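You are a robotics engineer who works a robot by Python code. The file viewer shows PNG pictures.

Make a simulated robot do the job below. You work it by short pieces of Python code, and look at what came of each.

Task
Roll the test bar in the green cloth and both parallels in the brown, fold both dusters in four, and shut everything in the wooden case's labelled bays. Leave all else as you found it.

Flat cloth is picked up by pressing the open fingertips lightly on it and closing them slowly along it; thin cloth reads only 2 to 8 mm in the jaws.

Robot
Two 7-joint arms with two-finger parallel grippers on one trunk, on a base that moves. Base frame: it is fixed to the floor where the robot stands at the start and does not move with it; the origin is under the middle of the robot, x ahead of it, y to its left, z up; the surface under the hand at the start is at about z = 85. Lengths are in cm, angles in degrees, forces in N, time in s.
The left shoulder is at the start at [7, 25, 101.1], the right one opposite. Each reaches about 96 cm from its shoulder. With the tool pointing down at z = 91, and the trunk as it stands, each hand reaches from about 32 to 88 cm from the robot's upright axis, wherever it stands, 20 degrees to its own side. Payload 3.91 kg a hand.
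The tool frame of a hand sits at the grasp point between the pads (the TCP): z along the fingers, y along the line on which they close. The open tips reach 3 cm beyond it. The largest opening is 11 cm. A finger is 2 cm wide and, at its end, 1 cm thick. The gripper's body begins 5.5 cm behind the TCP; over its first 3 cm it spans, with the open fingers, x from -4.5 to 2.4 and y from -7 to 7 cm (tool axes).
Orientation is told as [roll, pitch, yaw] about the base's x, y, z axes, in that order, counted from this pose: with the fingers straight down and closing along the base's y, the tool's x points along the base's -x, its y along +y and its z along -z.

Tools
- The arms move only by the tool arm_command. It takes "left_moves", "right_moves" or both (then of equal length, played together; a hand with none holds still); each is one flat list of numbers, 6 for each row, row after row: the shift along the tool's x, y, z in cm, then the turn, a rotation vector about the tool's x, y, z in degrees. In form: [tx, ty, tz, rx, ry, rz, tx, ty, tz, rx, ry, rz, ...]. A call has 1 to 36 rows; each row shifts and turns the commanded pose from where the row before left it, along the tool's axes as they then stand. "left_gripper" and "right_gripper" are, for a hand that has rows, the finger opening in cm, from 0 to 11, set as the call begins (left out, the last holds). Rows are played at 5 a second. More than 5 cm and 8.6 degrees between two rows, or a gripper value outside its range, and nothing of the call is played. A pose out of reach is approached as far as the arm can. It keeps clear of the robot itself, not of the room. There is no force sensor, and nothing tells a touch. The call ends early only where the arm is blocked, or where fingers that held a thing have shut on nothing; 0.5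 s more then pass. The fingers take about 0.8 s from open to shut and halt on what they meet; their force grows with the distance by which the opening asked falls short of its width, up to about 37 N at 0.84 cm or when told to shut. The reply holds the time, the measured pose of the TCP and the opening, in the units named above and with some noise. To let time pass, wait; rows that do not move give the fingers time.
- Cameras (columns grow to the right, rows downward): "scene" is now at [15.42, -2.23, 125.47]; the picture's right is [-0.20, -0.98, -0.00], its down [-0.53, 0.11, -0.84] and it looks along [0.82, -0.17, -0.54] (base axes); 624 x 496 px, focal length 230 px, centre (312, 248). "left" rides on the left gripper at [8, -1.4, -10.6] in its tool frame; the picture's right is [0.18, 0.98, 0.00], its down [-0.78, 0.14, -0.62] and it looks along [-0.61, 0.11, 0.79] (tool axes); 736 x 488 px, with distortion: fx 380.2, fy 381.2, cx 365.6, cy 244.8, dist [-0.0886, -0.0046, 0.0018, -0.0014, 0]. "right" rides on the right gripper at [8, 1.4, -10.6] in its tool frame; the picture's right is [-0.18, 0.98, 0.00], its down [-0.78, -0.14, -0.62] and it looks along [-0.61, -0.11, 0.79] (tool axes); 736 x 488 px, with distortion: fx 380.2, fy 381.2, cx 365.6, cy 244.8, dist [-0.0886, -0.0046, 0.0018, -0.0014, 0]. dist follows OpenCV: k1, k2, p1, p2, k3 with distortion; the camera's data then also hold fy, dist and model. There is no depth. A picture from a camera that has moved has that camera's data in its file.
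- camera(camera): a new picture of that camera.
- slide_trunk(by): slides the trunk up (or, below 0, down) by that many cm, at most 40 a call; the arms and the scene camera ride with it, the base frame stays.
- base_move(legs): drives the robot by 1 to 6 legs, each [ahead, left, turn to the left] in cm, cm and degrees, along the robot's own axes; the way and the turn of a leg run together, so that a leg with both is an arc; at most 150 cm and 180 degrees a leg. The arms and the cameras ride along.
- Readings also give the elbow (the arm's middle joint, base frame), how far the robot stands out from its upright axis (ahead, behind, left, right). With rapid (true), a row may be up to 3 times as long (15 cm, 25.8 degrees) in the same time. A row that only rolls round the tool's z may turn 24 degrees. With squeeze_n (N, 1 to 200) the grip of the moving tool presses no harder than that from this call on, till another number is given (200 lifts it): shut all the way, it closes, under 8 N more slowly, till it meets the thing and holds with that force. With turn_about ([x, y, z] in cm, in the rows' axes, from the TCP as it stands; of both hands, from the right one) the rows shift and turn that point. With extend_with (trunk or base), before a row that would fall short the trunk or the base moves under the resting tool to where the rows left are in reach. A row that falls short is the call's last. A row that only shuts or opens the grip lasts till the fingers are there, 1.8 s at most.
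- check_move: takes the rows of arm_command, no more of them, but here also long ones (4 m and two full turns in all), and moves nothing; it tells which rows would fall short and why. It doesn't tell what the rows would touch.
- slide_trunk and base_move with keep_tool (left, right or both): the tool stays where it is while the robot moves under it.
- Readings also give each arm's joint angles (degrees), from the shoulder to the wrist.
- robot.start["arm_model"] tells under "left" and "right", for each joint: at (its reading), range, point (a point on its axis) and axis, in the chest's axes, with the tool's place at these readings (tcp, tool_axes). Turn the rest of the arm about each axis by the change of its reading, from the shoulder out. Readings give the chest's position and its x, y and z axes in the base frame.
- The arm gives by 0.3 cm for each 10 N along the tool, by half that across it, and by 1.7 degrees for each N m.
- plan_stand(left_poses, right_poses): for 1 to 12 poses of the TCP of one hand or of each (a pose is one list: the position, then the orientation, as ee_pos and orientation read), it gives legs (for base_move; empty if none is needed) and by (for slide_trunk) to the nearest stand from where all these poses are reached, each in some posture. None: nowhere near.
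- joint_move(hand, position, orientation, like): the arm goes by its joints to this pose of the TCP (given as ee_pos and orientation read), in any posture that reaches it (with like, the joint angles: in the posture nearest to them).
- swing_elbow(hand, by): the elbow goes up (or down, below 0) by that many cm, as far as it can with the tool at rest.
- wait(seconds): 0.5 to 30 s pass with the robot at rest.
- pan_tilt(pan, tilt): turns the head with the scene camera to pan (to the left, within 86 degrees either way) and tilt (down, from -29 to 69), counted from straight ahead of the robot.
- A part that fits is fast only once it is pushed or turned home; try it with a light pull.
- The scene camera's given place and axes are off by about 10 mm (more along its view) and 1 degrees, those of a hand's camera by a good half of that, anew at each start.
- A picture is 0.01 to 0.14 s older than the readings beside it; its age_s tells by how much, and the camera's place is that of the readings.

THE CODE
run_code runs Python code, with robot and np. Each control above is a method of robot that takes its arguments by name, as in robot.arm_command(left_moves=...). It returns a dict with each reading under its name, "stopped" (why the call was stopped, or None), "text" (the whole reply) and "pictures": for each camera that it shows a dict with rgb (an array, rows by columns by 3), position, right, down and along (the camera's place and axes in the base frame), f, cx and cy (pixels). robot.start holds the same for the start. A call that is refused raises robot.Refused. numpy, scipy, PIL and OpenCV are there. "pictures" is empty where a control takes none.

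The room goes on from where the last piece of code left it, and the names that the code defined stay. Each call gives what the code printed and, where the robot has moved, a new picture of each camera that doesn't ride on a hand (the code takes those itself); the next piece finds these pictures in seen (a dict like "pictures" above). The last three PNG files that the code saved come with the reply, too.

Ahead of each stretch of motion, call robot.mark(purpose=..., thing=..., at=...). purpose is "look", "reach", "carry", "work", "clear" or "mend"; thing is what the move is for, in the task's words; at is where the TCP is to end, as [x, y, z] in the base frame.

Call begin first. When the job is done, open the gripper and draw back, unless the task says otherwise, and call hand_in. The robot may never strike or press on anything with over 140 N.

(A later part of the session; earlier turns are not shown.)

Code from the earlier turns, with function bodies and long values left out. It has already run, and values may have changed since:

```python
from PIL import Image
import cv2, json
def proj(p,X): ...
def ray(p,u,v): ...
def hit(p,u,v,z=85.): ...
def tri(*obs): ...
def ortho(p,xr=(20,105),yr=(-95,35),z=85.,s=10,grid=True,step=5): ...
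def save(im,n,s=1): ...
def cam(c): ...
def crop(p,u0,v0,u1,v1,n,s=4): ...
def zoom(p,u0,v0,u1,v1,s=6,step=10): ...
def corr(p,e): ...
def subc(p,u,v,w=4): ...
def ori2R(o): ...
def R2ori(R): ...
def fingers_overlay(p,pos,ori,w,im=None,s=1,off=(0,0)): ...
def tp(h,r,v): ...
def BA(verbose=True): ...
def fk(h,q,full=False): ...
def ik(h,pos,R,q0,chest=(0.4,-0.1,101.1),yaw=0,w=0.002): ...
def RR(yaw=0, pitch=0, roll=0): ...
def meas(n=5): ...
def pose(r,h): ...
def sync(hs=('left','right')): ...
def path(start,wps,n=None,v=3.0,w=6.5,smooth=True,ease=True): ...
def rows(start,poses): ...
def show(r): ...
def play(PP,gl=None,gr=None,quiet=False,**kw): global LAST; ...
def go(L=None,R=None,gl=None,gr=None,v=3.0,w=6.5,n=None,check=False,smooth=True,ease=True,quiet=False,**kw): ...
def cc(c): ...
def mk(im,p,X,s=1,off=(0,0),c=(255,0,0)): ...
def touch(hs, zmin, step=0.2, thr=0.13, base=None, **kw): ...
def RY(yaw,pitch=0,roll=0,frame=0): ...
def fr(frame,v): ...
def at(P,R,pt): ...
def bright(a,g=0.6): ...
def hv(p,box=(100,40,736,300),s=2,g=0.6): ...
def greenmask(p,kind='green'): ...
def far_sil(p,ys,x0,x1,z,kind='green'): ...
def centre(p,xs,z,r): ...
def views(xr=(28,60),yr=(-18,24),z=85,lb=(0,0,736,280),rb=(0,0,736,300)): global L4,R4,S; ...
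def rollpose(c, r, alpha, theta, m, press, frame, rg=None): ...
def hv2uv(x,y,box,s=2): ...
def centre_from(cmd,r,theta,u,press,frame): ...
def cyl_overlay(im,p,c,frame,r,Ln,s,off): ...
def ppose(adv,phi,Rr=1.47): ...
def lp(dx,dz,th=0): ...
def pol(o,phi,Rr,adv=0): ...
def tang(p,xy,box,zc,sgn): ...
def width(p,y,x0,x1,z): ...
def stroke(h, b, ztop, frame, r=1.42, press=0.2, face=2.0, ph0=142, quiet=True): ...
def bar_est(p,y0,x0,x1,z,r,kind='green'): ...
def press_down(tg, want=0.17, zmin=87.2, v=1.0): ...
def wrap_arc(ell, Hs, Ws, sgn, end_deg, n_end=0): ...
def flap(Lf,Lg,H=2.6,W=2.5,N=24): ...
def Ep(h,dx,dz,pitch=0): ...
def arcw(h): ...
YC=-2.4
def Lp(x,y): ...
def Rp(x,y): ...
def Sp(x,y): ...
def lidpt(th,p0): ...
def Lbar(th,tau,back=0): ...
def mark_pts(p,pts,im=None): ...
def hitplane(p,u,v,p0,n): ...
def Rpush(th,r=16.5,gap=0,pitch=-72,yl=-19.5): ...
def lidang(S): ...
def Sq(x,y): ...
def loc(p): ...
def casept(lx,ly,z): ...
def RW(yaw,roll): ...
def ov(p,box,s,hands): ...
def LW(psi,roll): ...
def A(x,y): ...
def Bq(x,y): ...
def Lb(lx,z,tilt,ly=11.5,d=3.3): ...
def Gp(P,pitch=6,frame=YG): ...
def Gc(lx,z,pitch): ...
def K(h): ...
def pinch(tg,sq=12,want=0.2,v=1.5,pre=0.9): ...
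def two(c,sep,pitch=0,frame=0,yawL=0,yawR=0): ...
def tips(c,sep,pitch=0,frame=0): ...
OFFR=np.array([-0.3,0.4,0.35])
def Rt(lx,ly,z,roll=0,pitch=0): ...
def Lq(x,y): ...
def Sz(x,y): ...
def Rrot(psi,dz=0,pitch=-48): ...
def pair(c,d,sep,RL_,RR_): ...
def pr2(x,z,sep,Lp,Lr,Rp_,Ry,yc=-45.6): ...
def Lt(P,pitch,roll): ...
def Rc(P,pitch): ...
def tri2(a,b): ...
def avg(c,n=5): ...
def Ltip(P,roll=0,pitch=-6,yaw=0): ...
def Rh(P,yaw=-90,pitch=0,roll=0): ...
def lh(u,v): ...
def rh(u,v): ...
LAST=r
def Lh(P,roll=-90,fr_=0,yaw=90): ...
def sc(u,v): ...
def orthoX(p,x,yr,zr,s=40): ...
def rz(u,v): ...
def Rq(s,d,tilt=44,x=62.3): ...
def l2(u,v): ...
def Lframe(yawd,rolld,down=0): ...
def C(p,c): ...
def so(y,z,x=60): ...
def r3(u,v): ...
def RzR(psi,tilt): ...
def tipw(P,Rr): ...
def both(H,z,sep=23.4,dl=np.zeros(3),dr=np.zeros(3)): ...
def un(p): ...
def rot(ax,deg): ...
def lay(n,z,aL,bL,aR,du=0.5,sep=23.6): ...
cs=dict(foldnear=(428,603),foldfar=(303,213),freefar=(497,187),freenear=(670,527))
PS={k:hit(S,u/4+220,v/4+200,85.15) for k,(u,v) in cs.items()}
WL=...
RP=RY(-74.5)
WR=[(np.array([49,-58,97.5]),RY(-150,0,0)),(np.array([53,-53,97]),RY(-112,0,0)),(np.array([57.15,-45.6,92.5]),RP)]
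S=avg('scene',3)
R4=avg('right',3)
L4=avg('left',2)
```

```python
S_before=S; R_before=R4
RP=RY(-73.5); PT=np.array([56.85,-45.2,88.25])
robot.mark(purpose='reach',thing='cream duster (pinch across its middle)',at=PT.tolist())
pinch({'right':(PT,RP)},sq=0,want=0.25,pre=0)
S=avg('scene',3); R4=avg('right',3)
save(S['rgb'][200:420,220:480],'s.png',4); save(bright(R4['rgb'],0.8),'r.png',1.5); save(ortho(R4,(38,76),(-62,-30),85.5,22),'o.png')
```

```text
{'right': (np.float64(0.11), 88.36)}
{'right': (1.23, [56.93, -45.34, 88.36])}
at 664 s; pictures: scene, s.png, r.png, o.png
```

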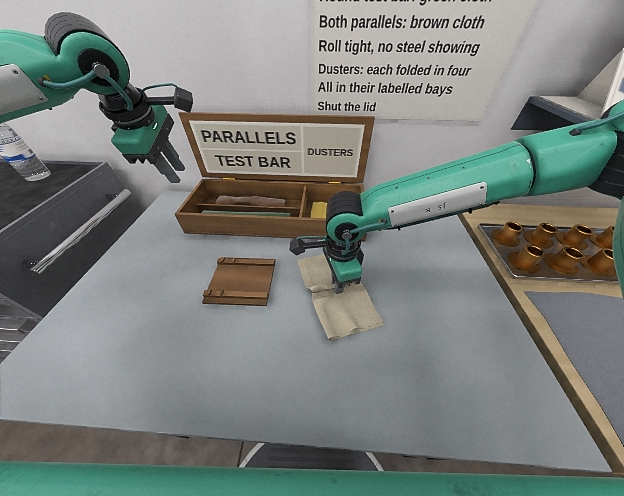

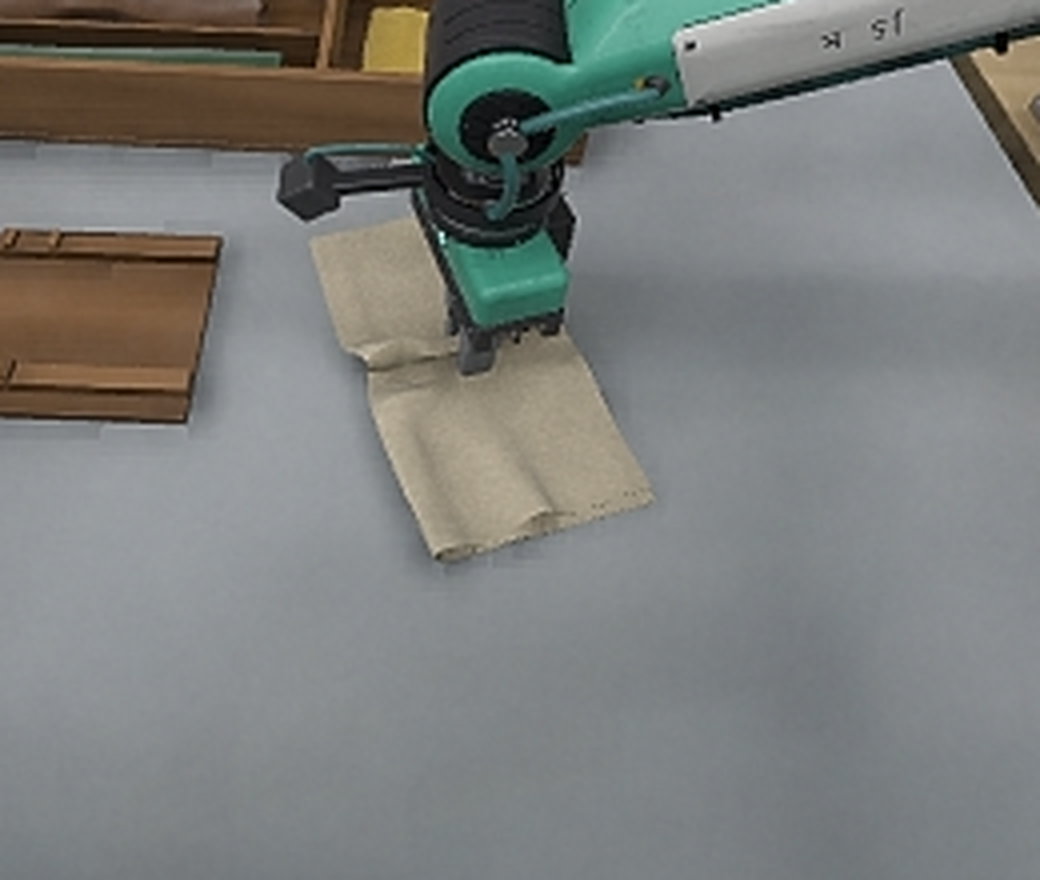

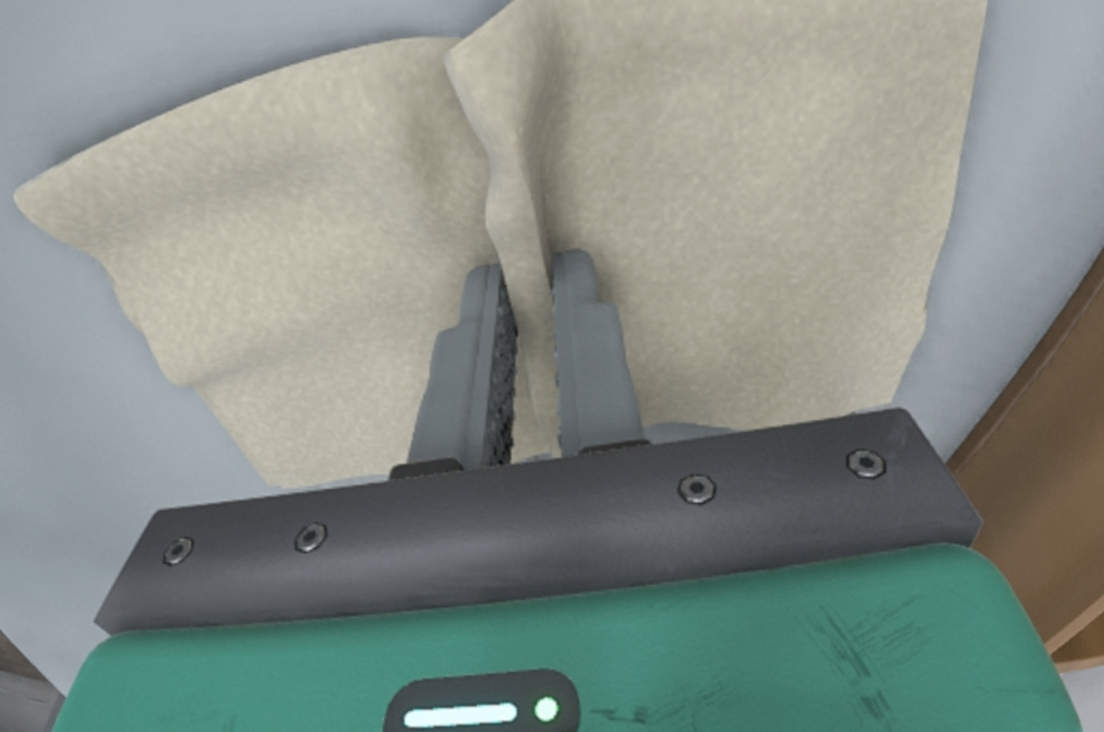

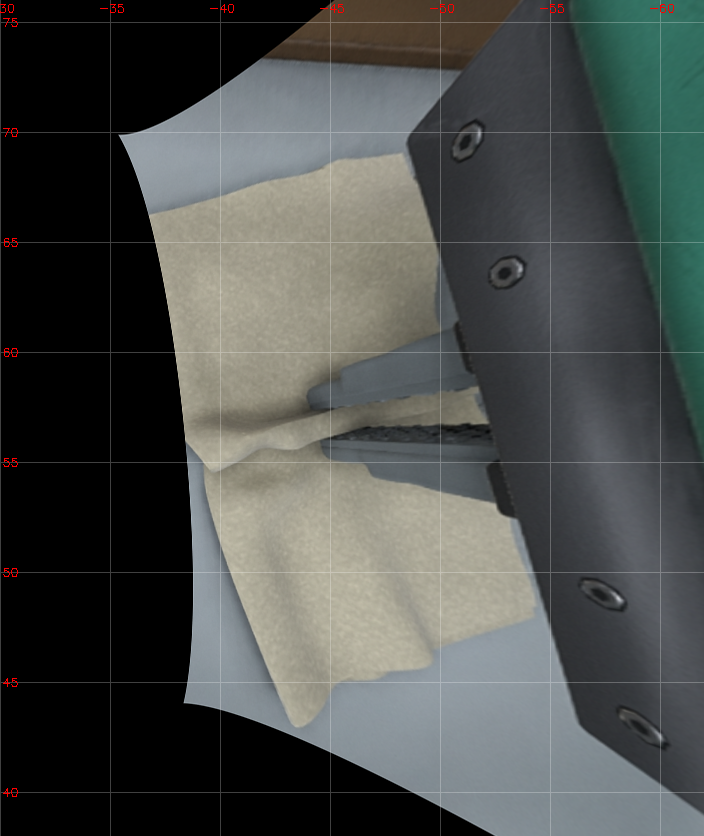

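```python
r=go(R=[],n=2,gr=0,squeeze_n=16,quiet=True); print(r['right_width'],r['right_ee_pos'])
if r['right_width']>0.62:
    r=go(R=[],n=2,gr=0,squeeze_n=30,quiet=True); print(r['right_width'],r['right_ee_pos'])
S=avg('scene',3); R4=avg('right',3)
save(S['rgb'][240:370,270:410],'s.png',7); save(bright(R4['rgb'],0.8),'r.png',1.5)
```

```text
1.15 [56.94, -45.34, 88.36]
1.04 [56.94, -45.29, 88.37]
at 665 s; pictures: scene, s.png, r.png
```

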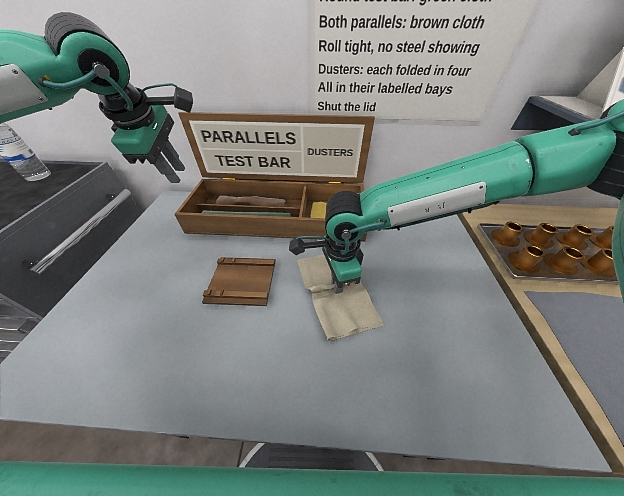

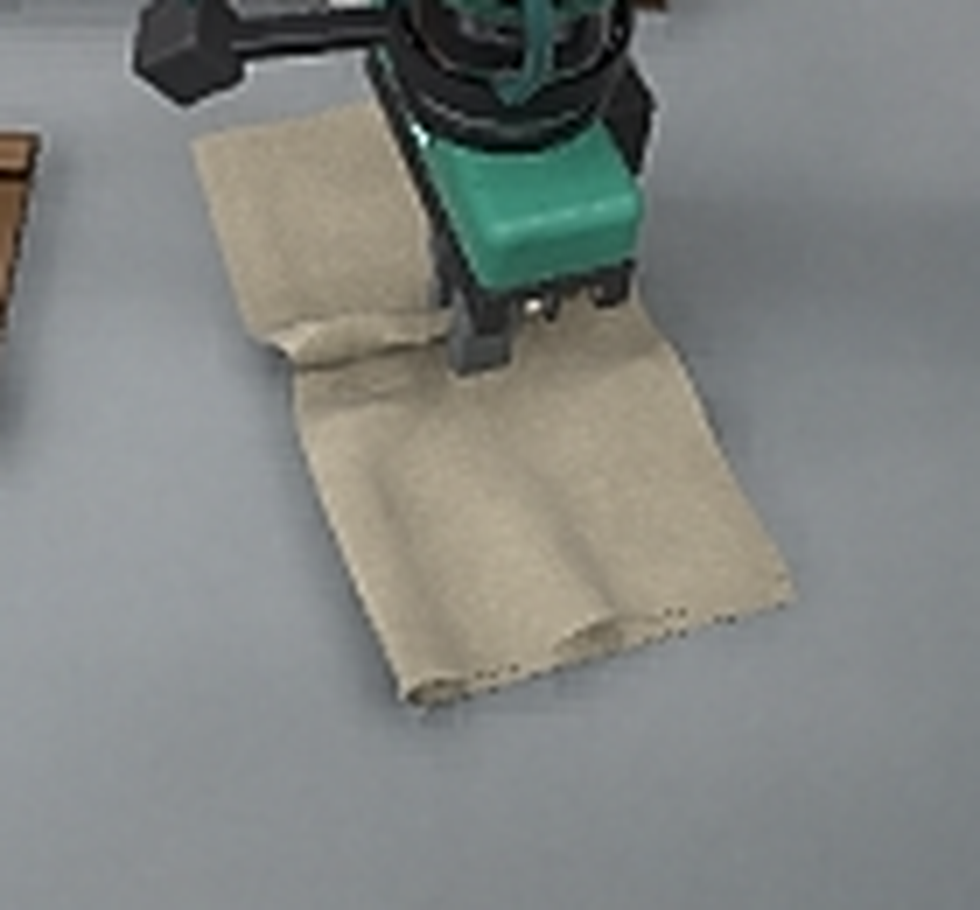

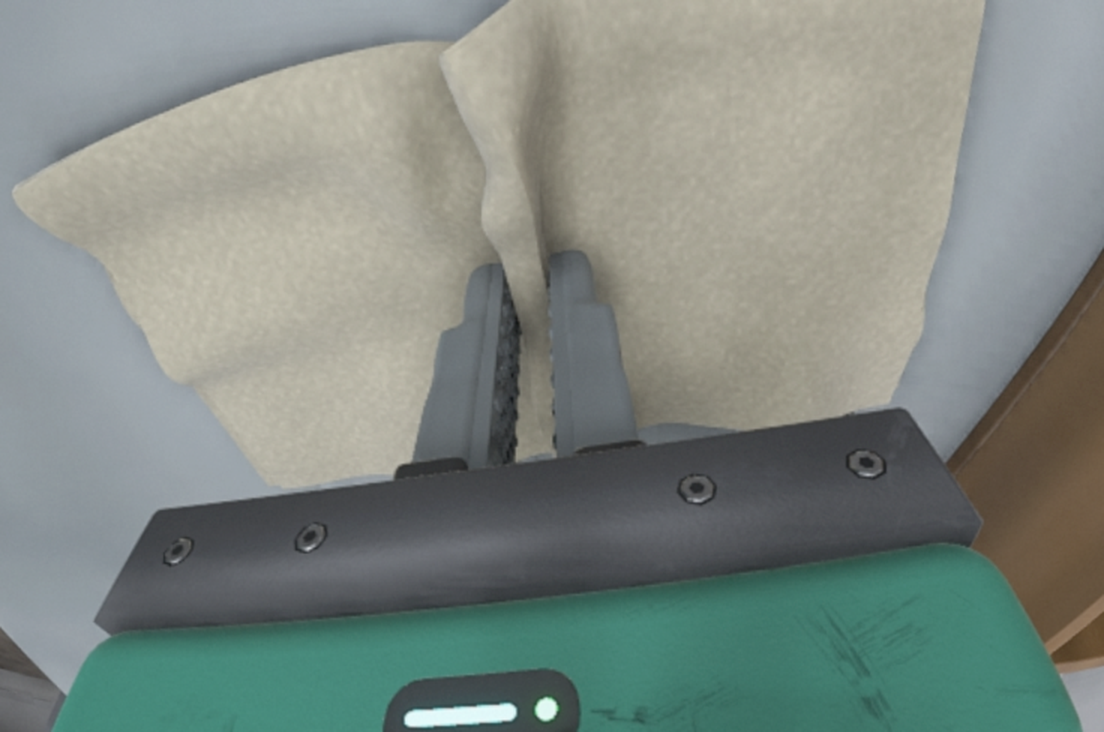

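```python
R4=avg('right',8)
Pc,Rc=pose(LAST,'right')
box=(270,80,440,330); s=5
im=np.array(Image.fromarray(bright(R4['rgb'],0.9)[box[1]:box[3],box[0]:box[2]]).resize(((box[2]-box[0])*s,(box[3]-box[1])*s),Image.BICUBIC))
im0=im.copy()
for y in(-0.58,0.58):
    for z in (3,2,1,0):
        q=[(proj(R4,Pc+Rc@np.array([x,y,z]))-box[:2]+0.5)*s for x in(-1,1)]
        cv2.line(im,tuple(np.int32(q[0])),tuple(np.int32(q[1])),(255,0,0) if y<0 else (0,0,255),1); cv2.putText(im,str(3-z),tuple(np.int32(q[1])),0,0.6,(255,255,0),1)
save(np.hstack([im0,im]),'r.png')
L4=avg('left',4); save(L4['rgb'],'l.png',1.3)
```

```text
at 665 s; pictures: r.png, l.png
```

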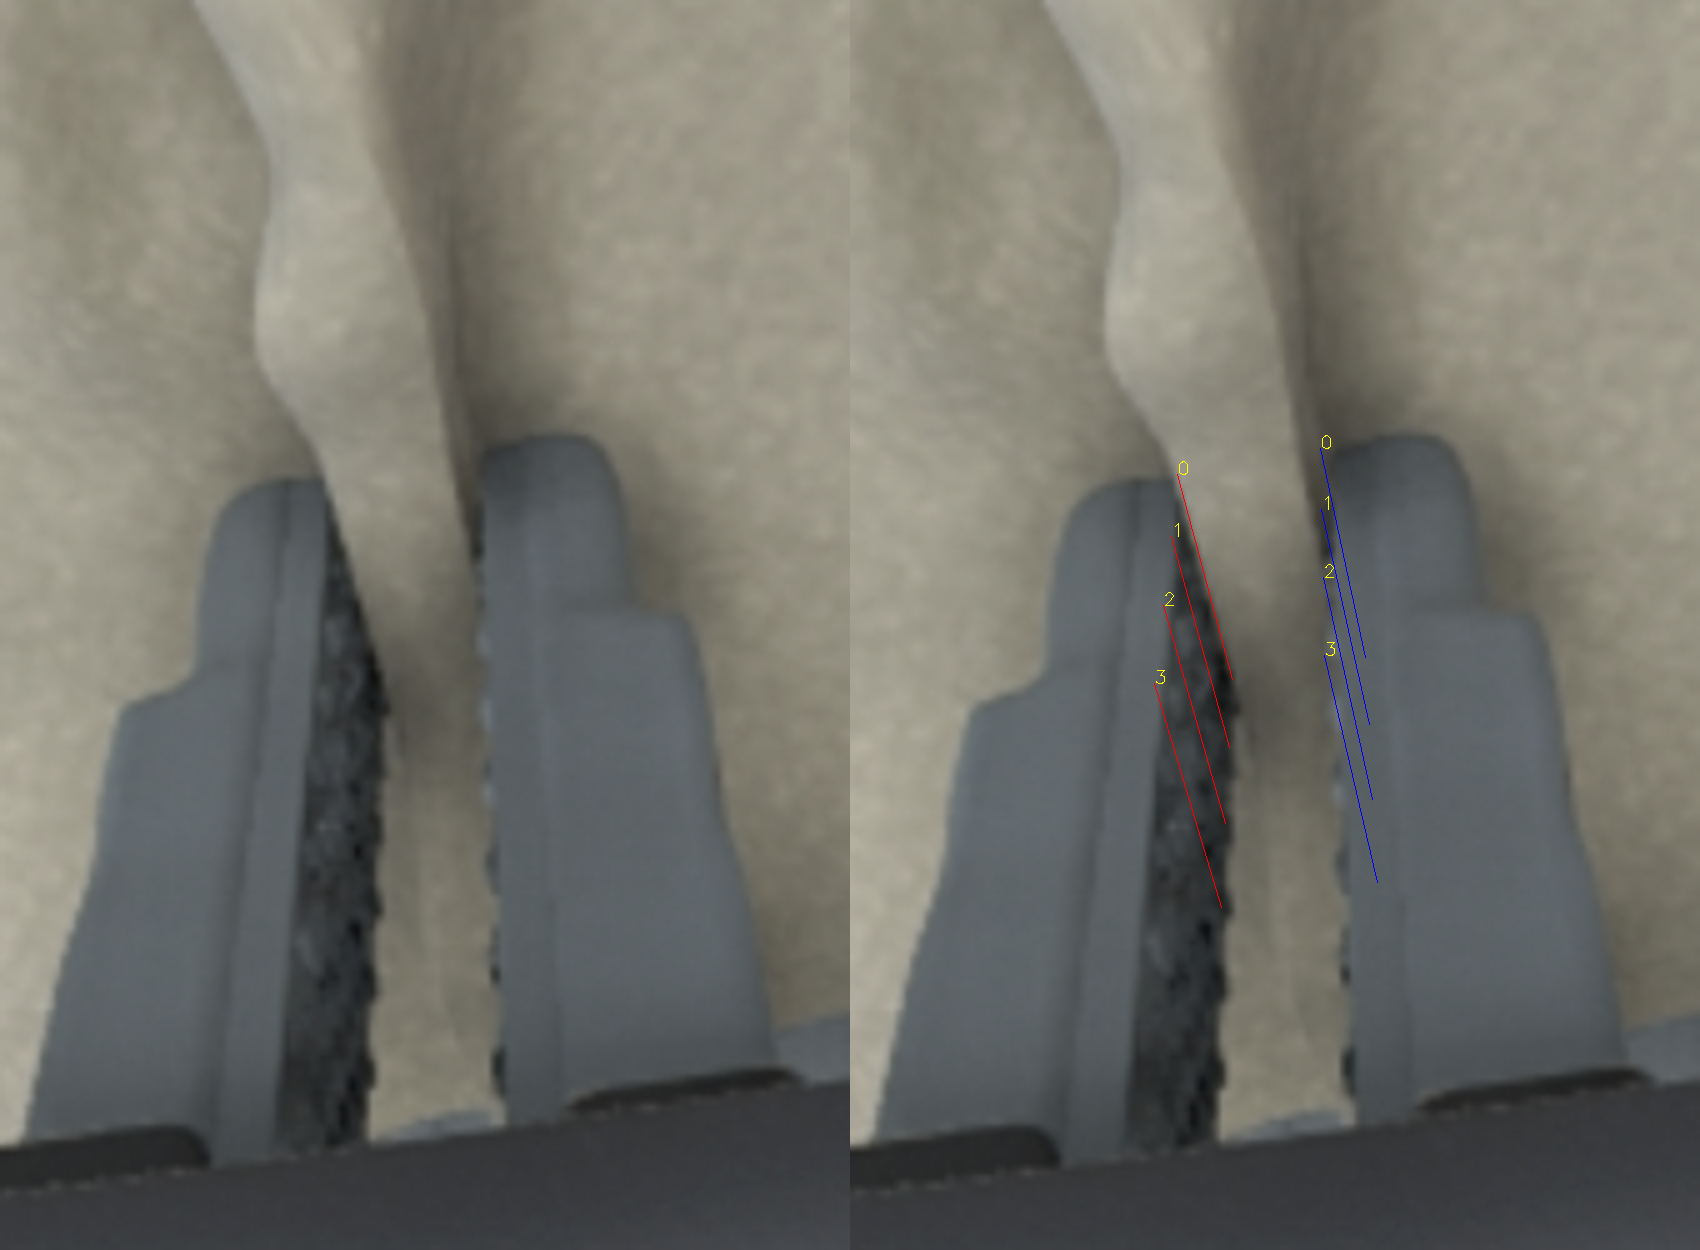

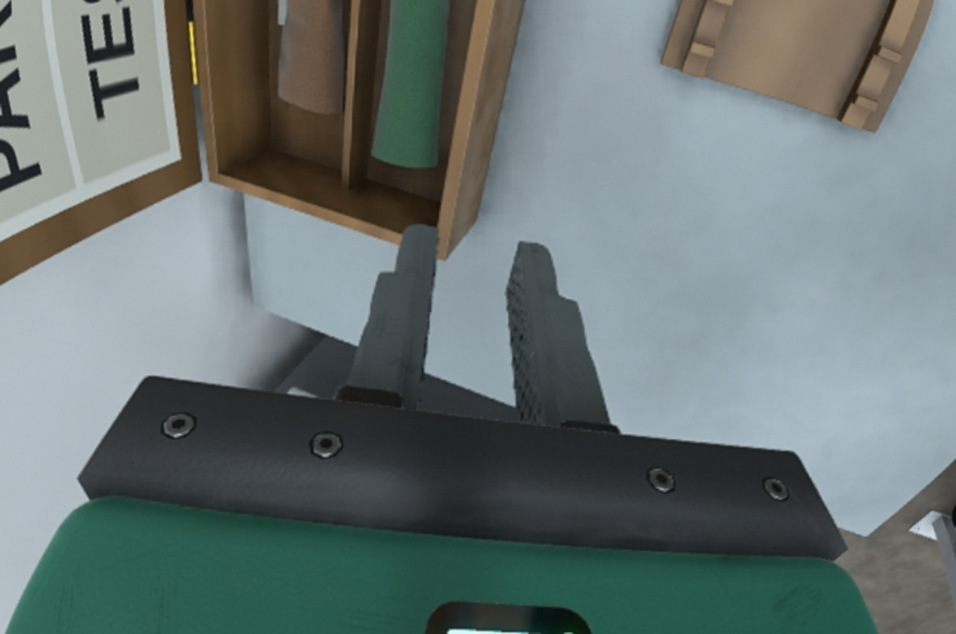

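```python
Uc=RP@np.array([0,1,0.]); print(Uc)
robot.mark(purpose='mend',thing='cream duster (firmer pinch)',at=(PT+0.75*Uc).round(1).tolist())
go(R=[(PT+[0,0,0.6],RP)],n=1,squeeze_n=7.5,quiet=True)
go(R=[(PT+0.75*Uc+[0,0,0.6],RP)],n=1,gr=2.7,quiet=True)
R5=cc('right'); save(bright(R5['rgb'],0.8),'r0.png',1.5); print(LAST['right_width'],LAST['right_ee_pos'])
```

```text
[0.95881973 0.28401534 0.        ]
2.69 [57.65, -45.13, 88.81]
at 667 s; pictures: scene, r0.png
```

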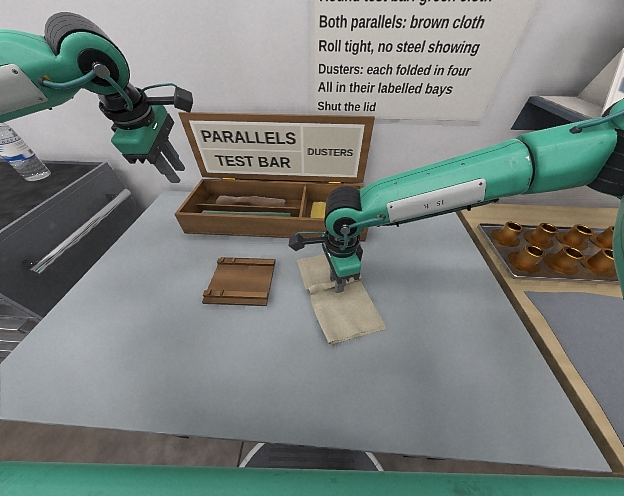

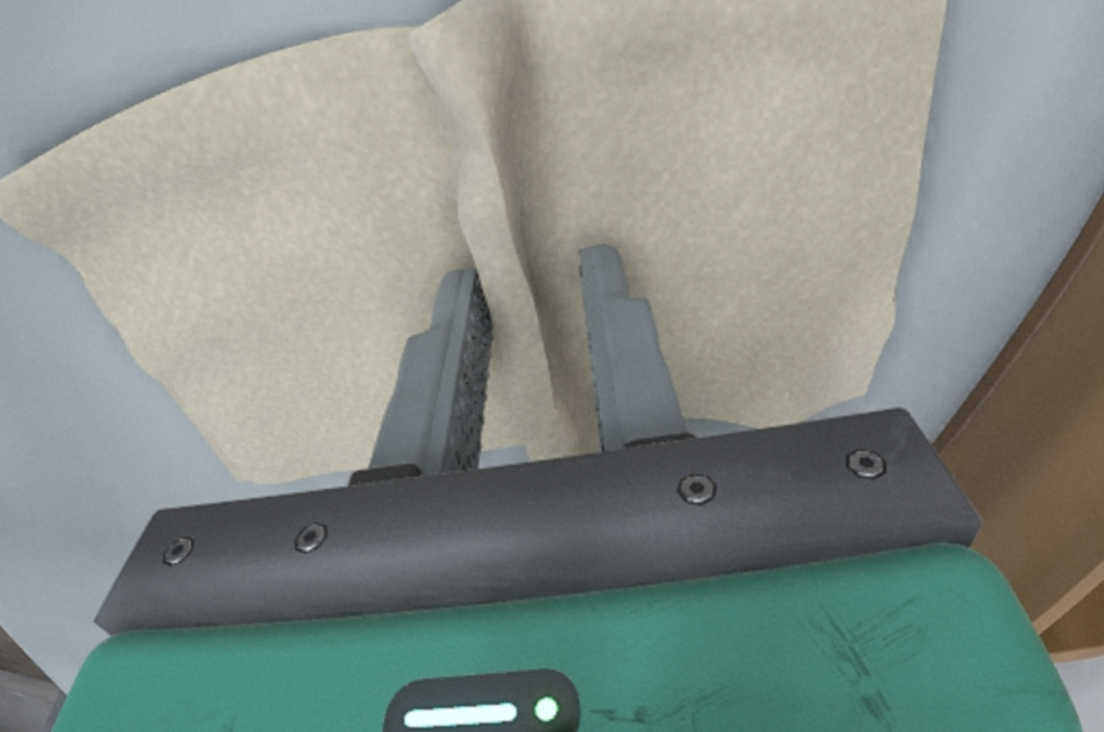

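```python
R5=avg('right',6); S=avg('scene',6)
save(S['rgb'][240:370,270:410],'s.png',7); save(ortho(R5,(38,76),(-62,-30),85.5,22),'o.png')
a=R5['rgb'][0:330,230:470].astype(float); a=np.clip((a-70)*2.0,0,255).astype(np.uint8); save(a,'r.png',3.5)
```

```text
at 667 s; pictures: s.png, o.png, r.png
```

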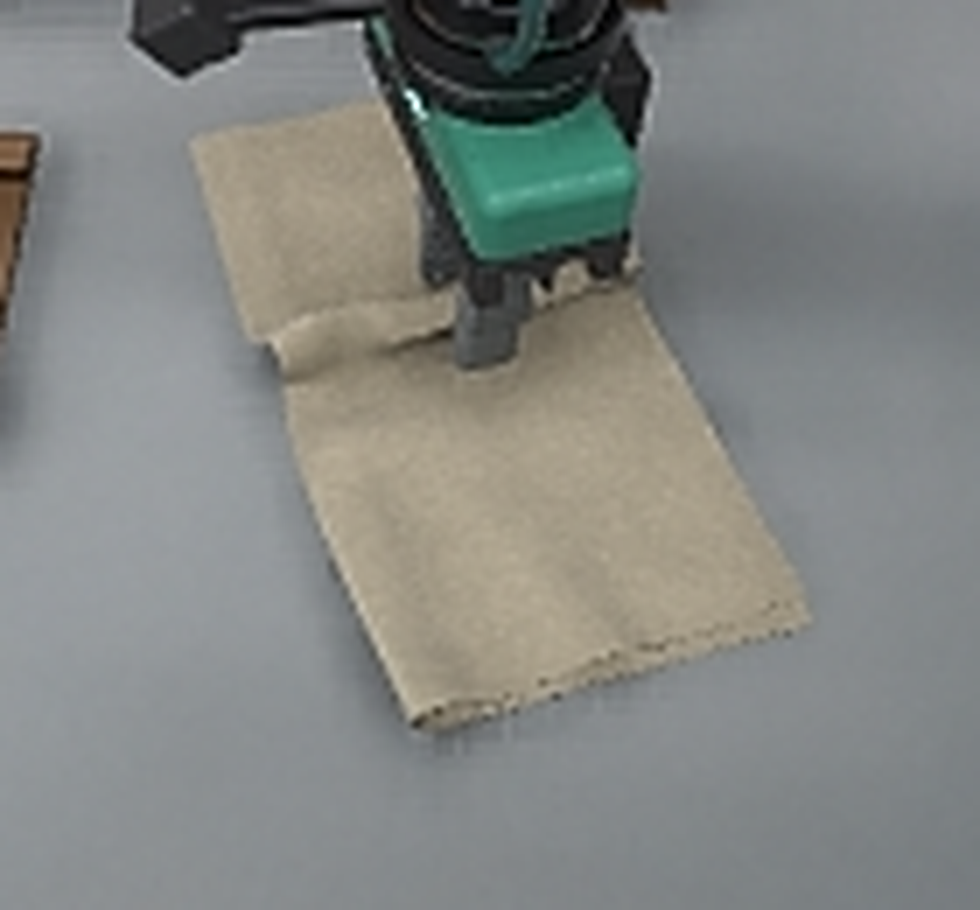

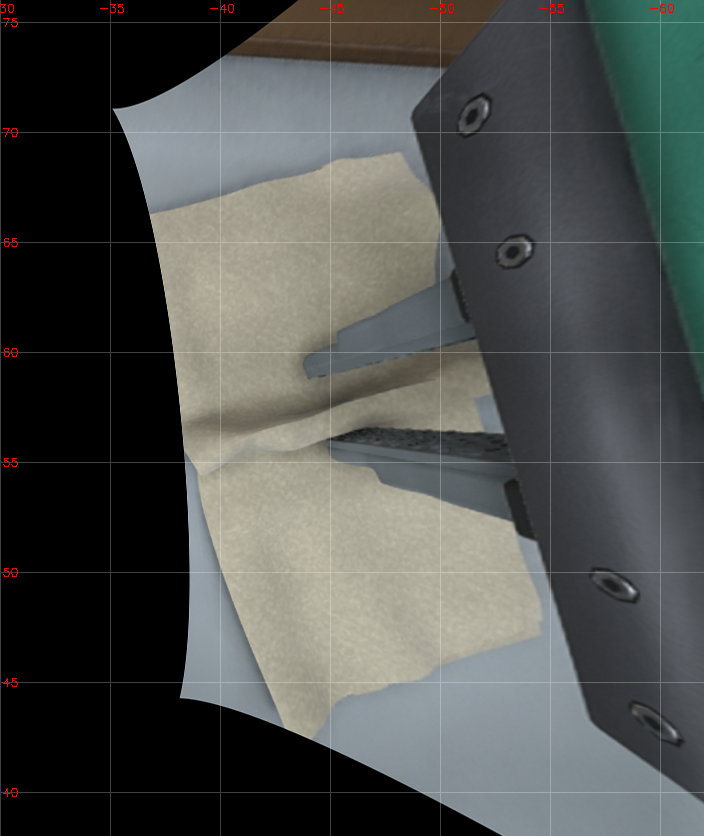

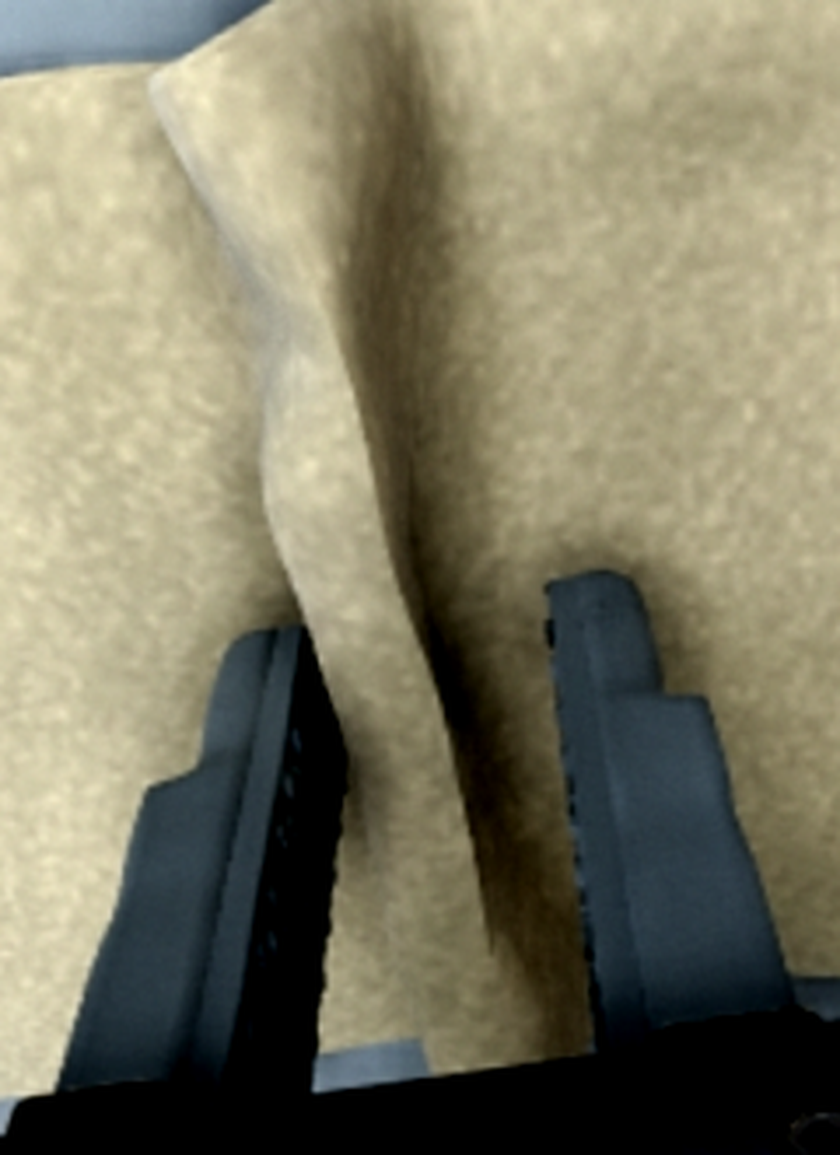

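```python
PT2=PT+0.75*Uc
go(R=[(PT2+[0,0,-0.05],RP)],n=2,quiet=True); print(LAST['right_ee_pos'])
r=go(R=[],n=3,gr=0,squeeze_n=7.5,quiet=True); print(r['right_width'],r['right_ee_pos'])
r=go(R=[],n=1,gr=0,squeeze_n=14,quiet=True); print(r['right_width'],r['right_ee_pos'])
R5=avg('right',4); S=avg('scene',4)
save(S['rgb'][240:370,270:410],'s.png',7); save(ortho(R5,(38,76),(-62,-30),85.5,22),'o.png')
a=R5['rgb'][0:330,230:470].astype(float); a=np.clip((a-70)*2.0,0,255).astype(np.uint8); save(a,'r.png',3.5)
```

```text
[57.71, -45.07, 88.33]
0.34 [57.61, -45.11, 88.3]
0.34 [57.61, -45.1, 88.3]
at 670 s; pictures: scene, s.png, o.png, r.png
```

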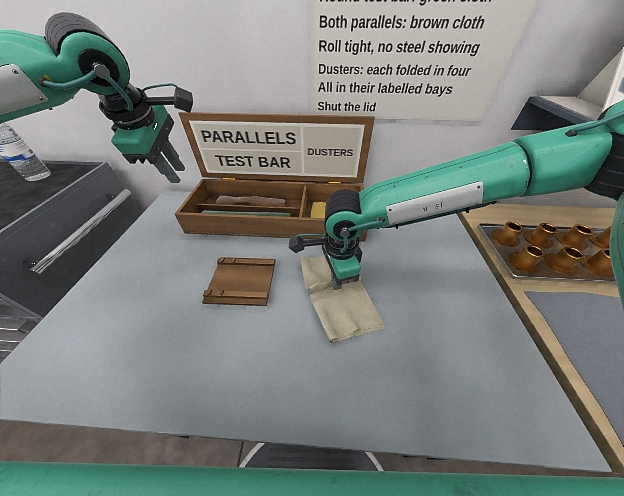

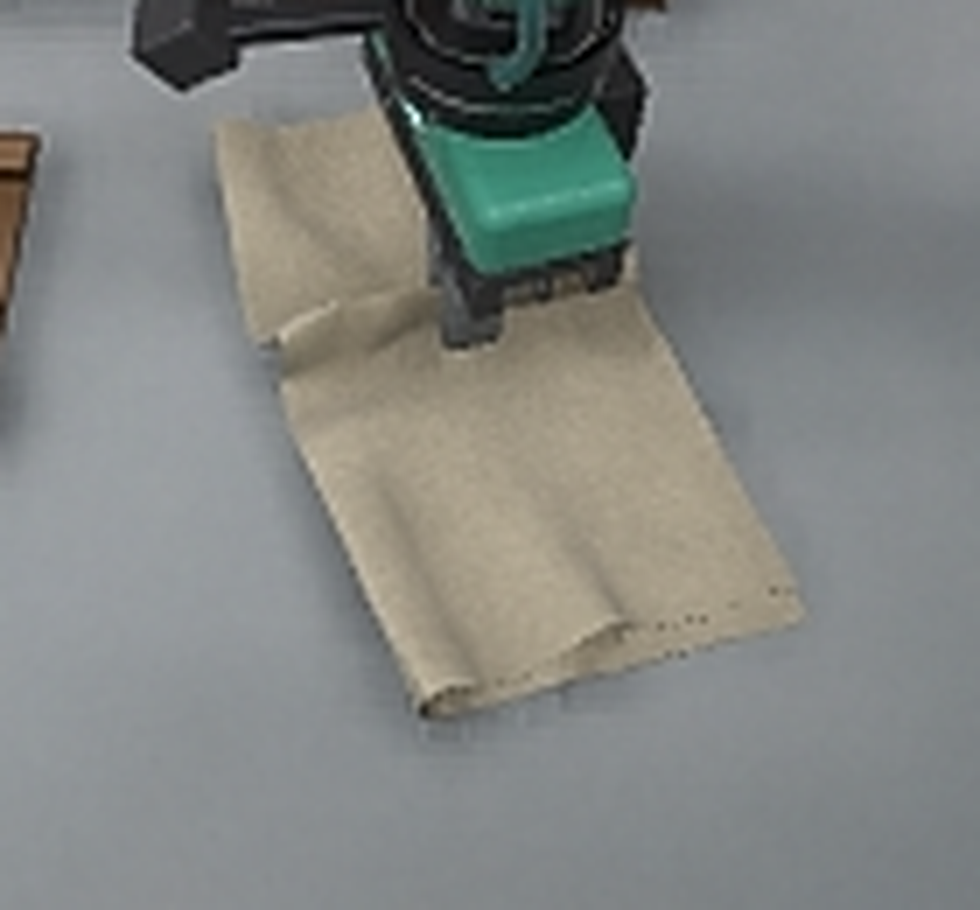

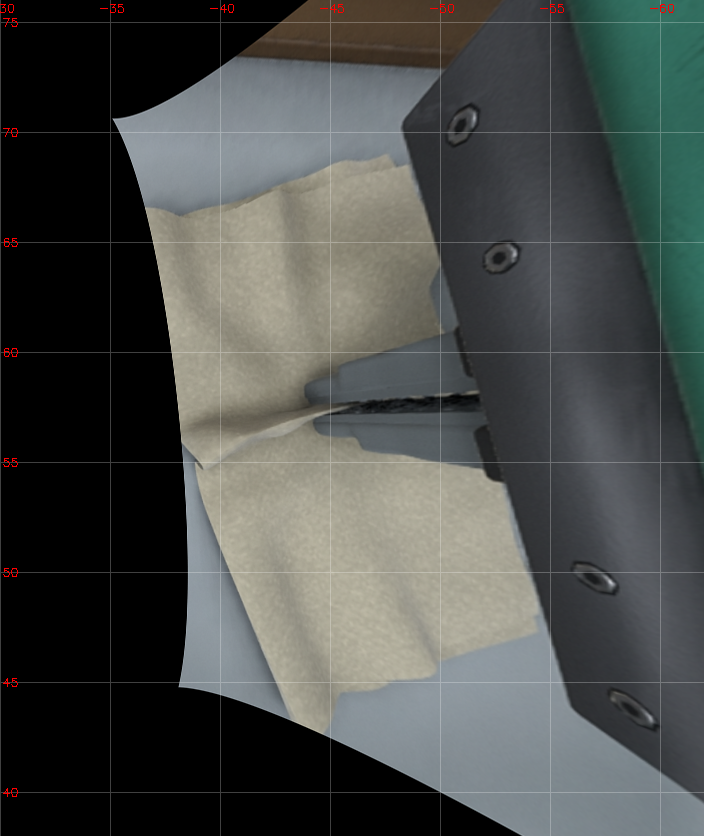

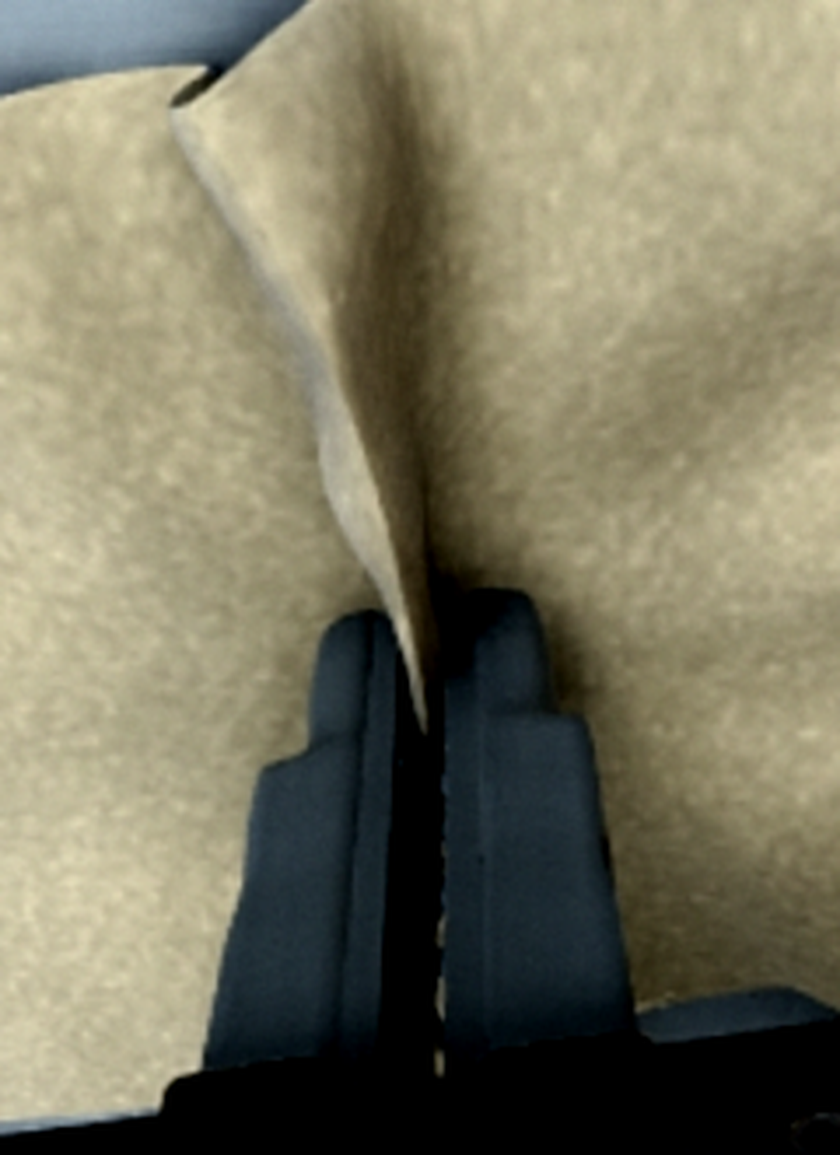

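```python
robot.mark(purpose='work',thing='cream duster (second fold: lift by its middle)',at=[58.5,-45.3,106])
r=go(R=[(PT2+[-0.2,0,5],RP),(PT2+[-0.3,0,12],RP),(np.array([58.2,-45.3,106.]),RY(-68))],v=1.8)
R5=avg('right',3); S=avg('scene',4)
save(S['rgb'][150:370,250:470],'s.png',4.5); save(bright(R5['rgb'],0.8),'r.png',1.3)
```

```text
t=673.0 stopped=None
 L [69.91, -10.09, 110.01] [-18.2, 0.1, 88.0] w=2.41 dev=[-0.09 -0.09  0.01] [-0.1 -0.2  0.4] q=[119, 55, -101, 105, -85, 86, -43] el=[38, 17, 122]
 R [58.28, -45.41, 106.08] [0.1, -0.1, -68.1] w=0.34 dev=[ 0.08 -0.11  0.08] [-0.1 -0.1 -0.1] q=[120, 26, -103, 110, -64, 82, -33] el=[49, -81, 129] chest [10.34, -40.13, 111.12] ["right joints allow a turn about the tool's z of: [240.0, -140.0]"]
at 674 s; pictures: scene, s.png, r.png
```

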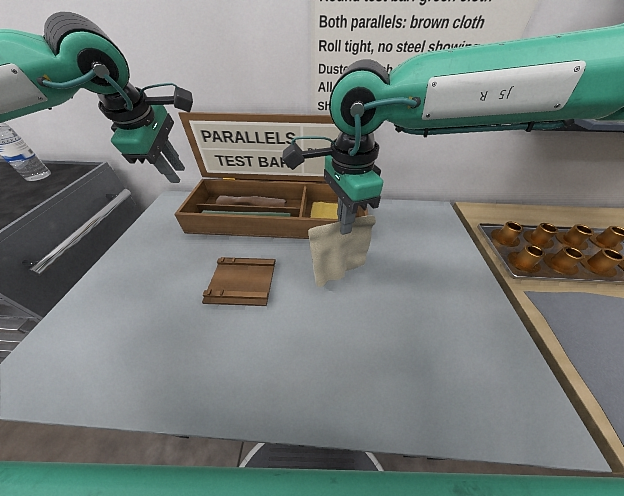

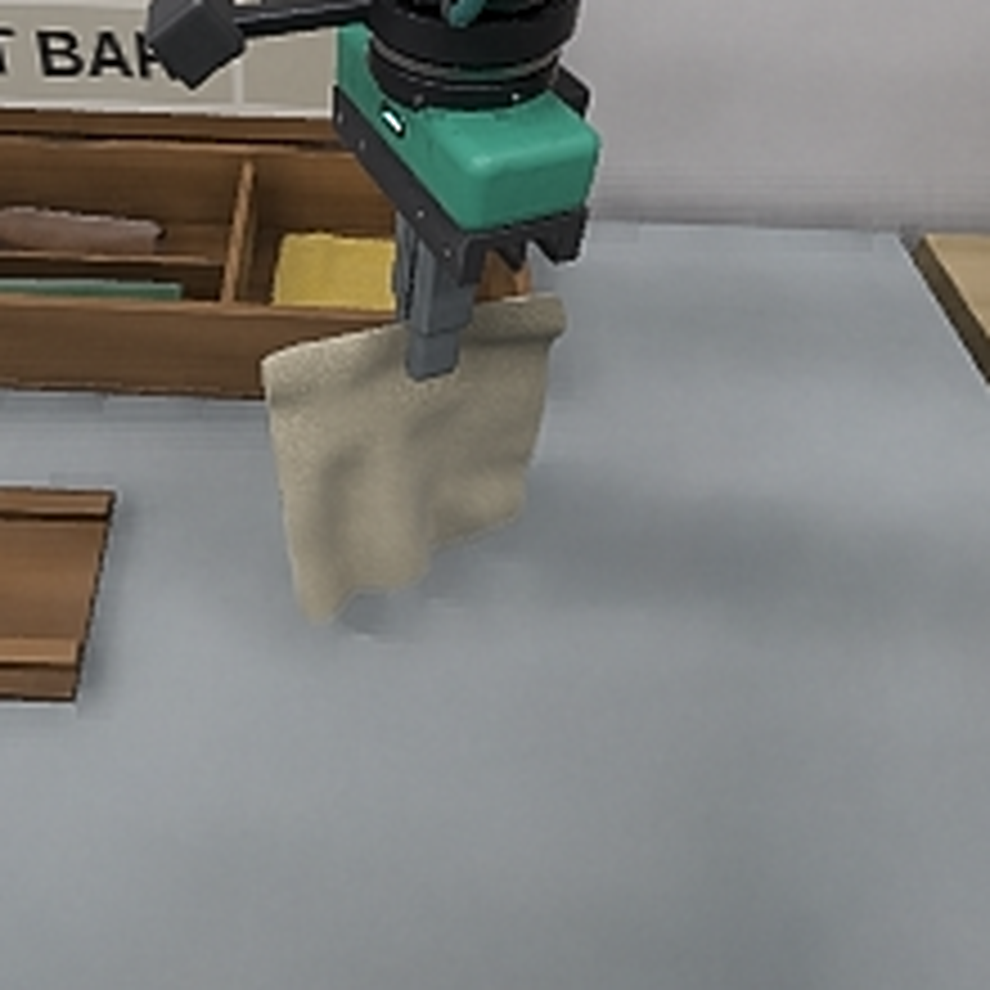

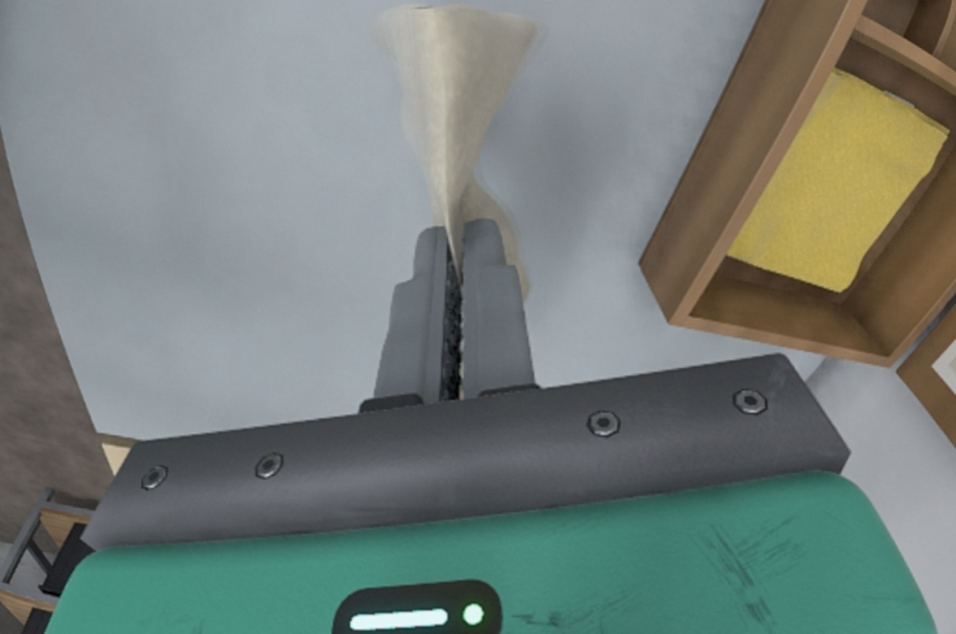

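```python
S=avg('scene',3); Pc,Rc=pose(LAST,'right')
for nm,(u,v) in dict(tl=(262,362),tr=(563,297),bl=(318,622),bm=(410,585),br=(520,520),tip=(432,376)).items():
    P=hitplane(S,u/4.5+250,v/4.5+150,Pc-1.0*Rc[:,1]*(nm=='tip'),Rc[:,1]); print(nm,P.round(1),(Rc.T@(P-Pc)).round(1))
save(S['rgb'][150:370,250:470],'s.png',4.5)
print(loc(Pc))
WR=[(np.array([62,-42,109.5]),RY(-45)),Rt(-4,-8,107,0,-2),Rt(5.5,-5,106.8,0,-3),Rt(9.75,-3.5,106,1,-3)]
print([w[0].round(1) for w in WR])
r=go(R=WR,v=2.5,check=True)
```

```text
tl [ 55.7 -39.1 104.9] [ 6.8 -0.   1.2]
tr [ 61.  -52.1 104.3] [-7.2  0.   1.8]
bl [ 56.9 -41.9  85. ] [ 3.8  0.  21. ]
bm [ 59.  -47.   85.8] [-1.7  0.  20.3]
br [ 61.3 -52.9  88.7] [-8.   0.  17.4]
tip [ 57.5 -46.3 102.6] [-0.5 -1.   3.5]
[-16.03 -18.1  106.08]
[array([ 62. , -42. , 109.5]), array([ 70.3, -35.4, 110.3]), array([ 79.9, -32.8, 110.1]), array([ 84.2, -31.6, 109.3])]
20 rows; every row is in reach
at 674 s; pictures: scene, s.png
```

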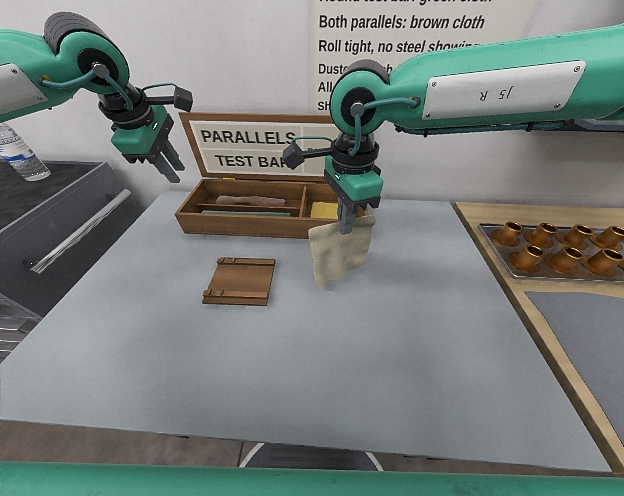

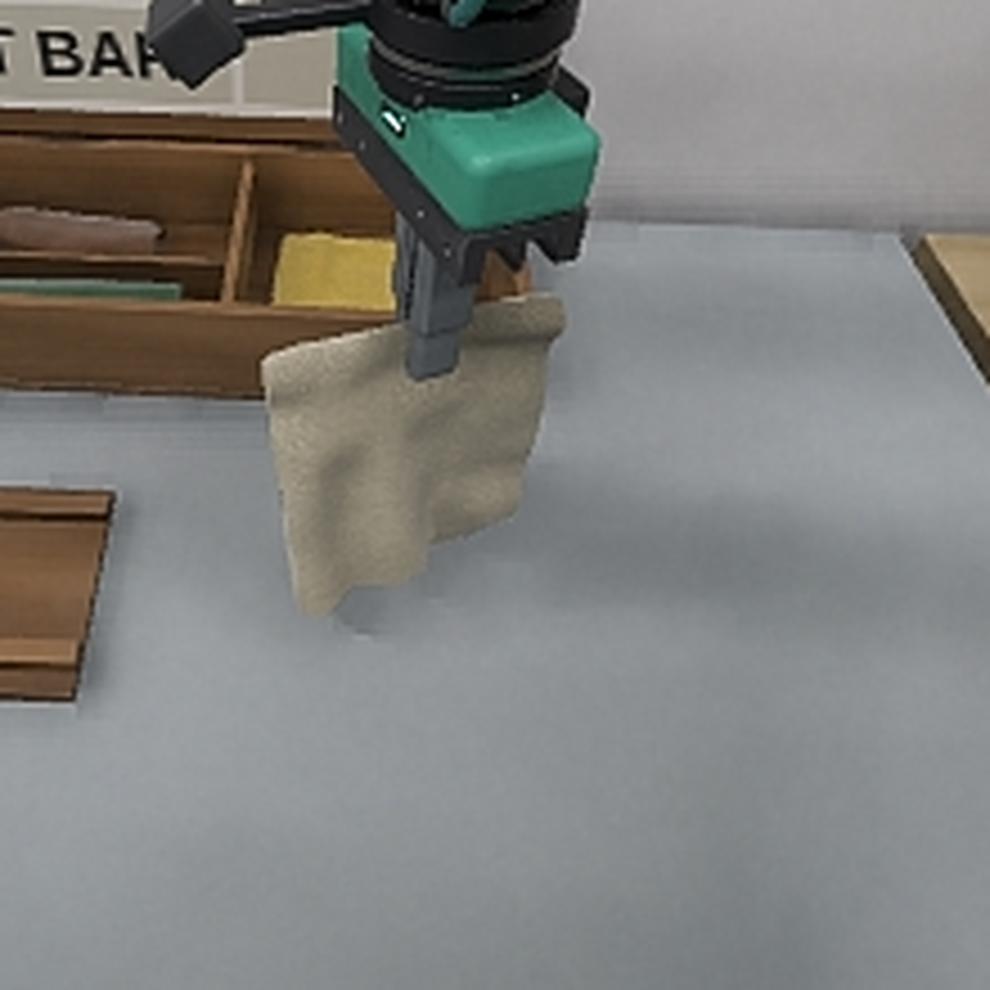

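```python
WR=[(np.array([62,-42,109.5]),RY(-45)),Rt(-4,-8.5,107,0,-2),Rt(5.5,-4.5,106.8,0,-3),Rt(9.75,-3.0,105.8,1,-4)]
robot.mark(purpose='carry',thing='cream duster to the DUSTERS bay',at=Rt(10,-22,88.2,12)[0].round(1).tolist())
r=go(R=WR,v=2.3,w=6)
R5=avg('right',2); S=avg('scene',3); L4=avg('left',2)
save(S['rgb'][90:270,200:420],'s.png',4.5); save(bright(R5['rgb'],0.8),'r.png',1.3); save(bright(L4['rgb'],0.8),'l.png',1.3)
```

```text
t=679.2 stopped=None
 L [69.9, -10.06, 110.01] [-18.2, 0.1, 88.0] w=2.41 dev=[-0.1  -0.06  0.01] [-0.1 -0.2  0.4] q=[119, 55, -101, 105, -85, 86, -43] el=[38, 17, 122]
 R [84.3, -31.06, 109.16] [1.2, -4.0, -2.6] w=0.31 dev=[ 0.15 -0.01  0.02] [ 0.2 -0.  -0.1] q=[106, -13, -96, 28, -76, 96, -136] el=[54, -54, 122] chest [10.39, -40.03, 111.05] ["right joints allow a turn about the tool's z of: [310.0, -30.0]"]
at 680 s; pictures: scene, s.png, r.png, l.png
```

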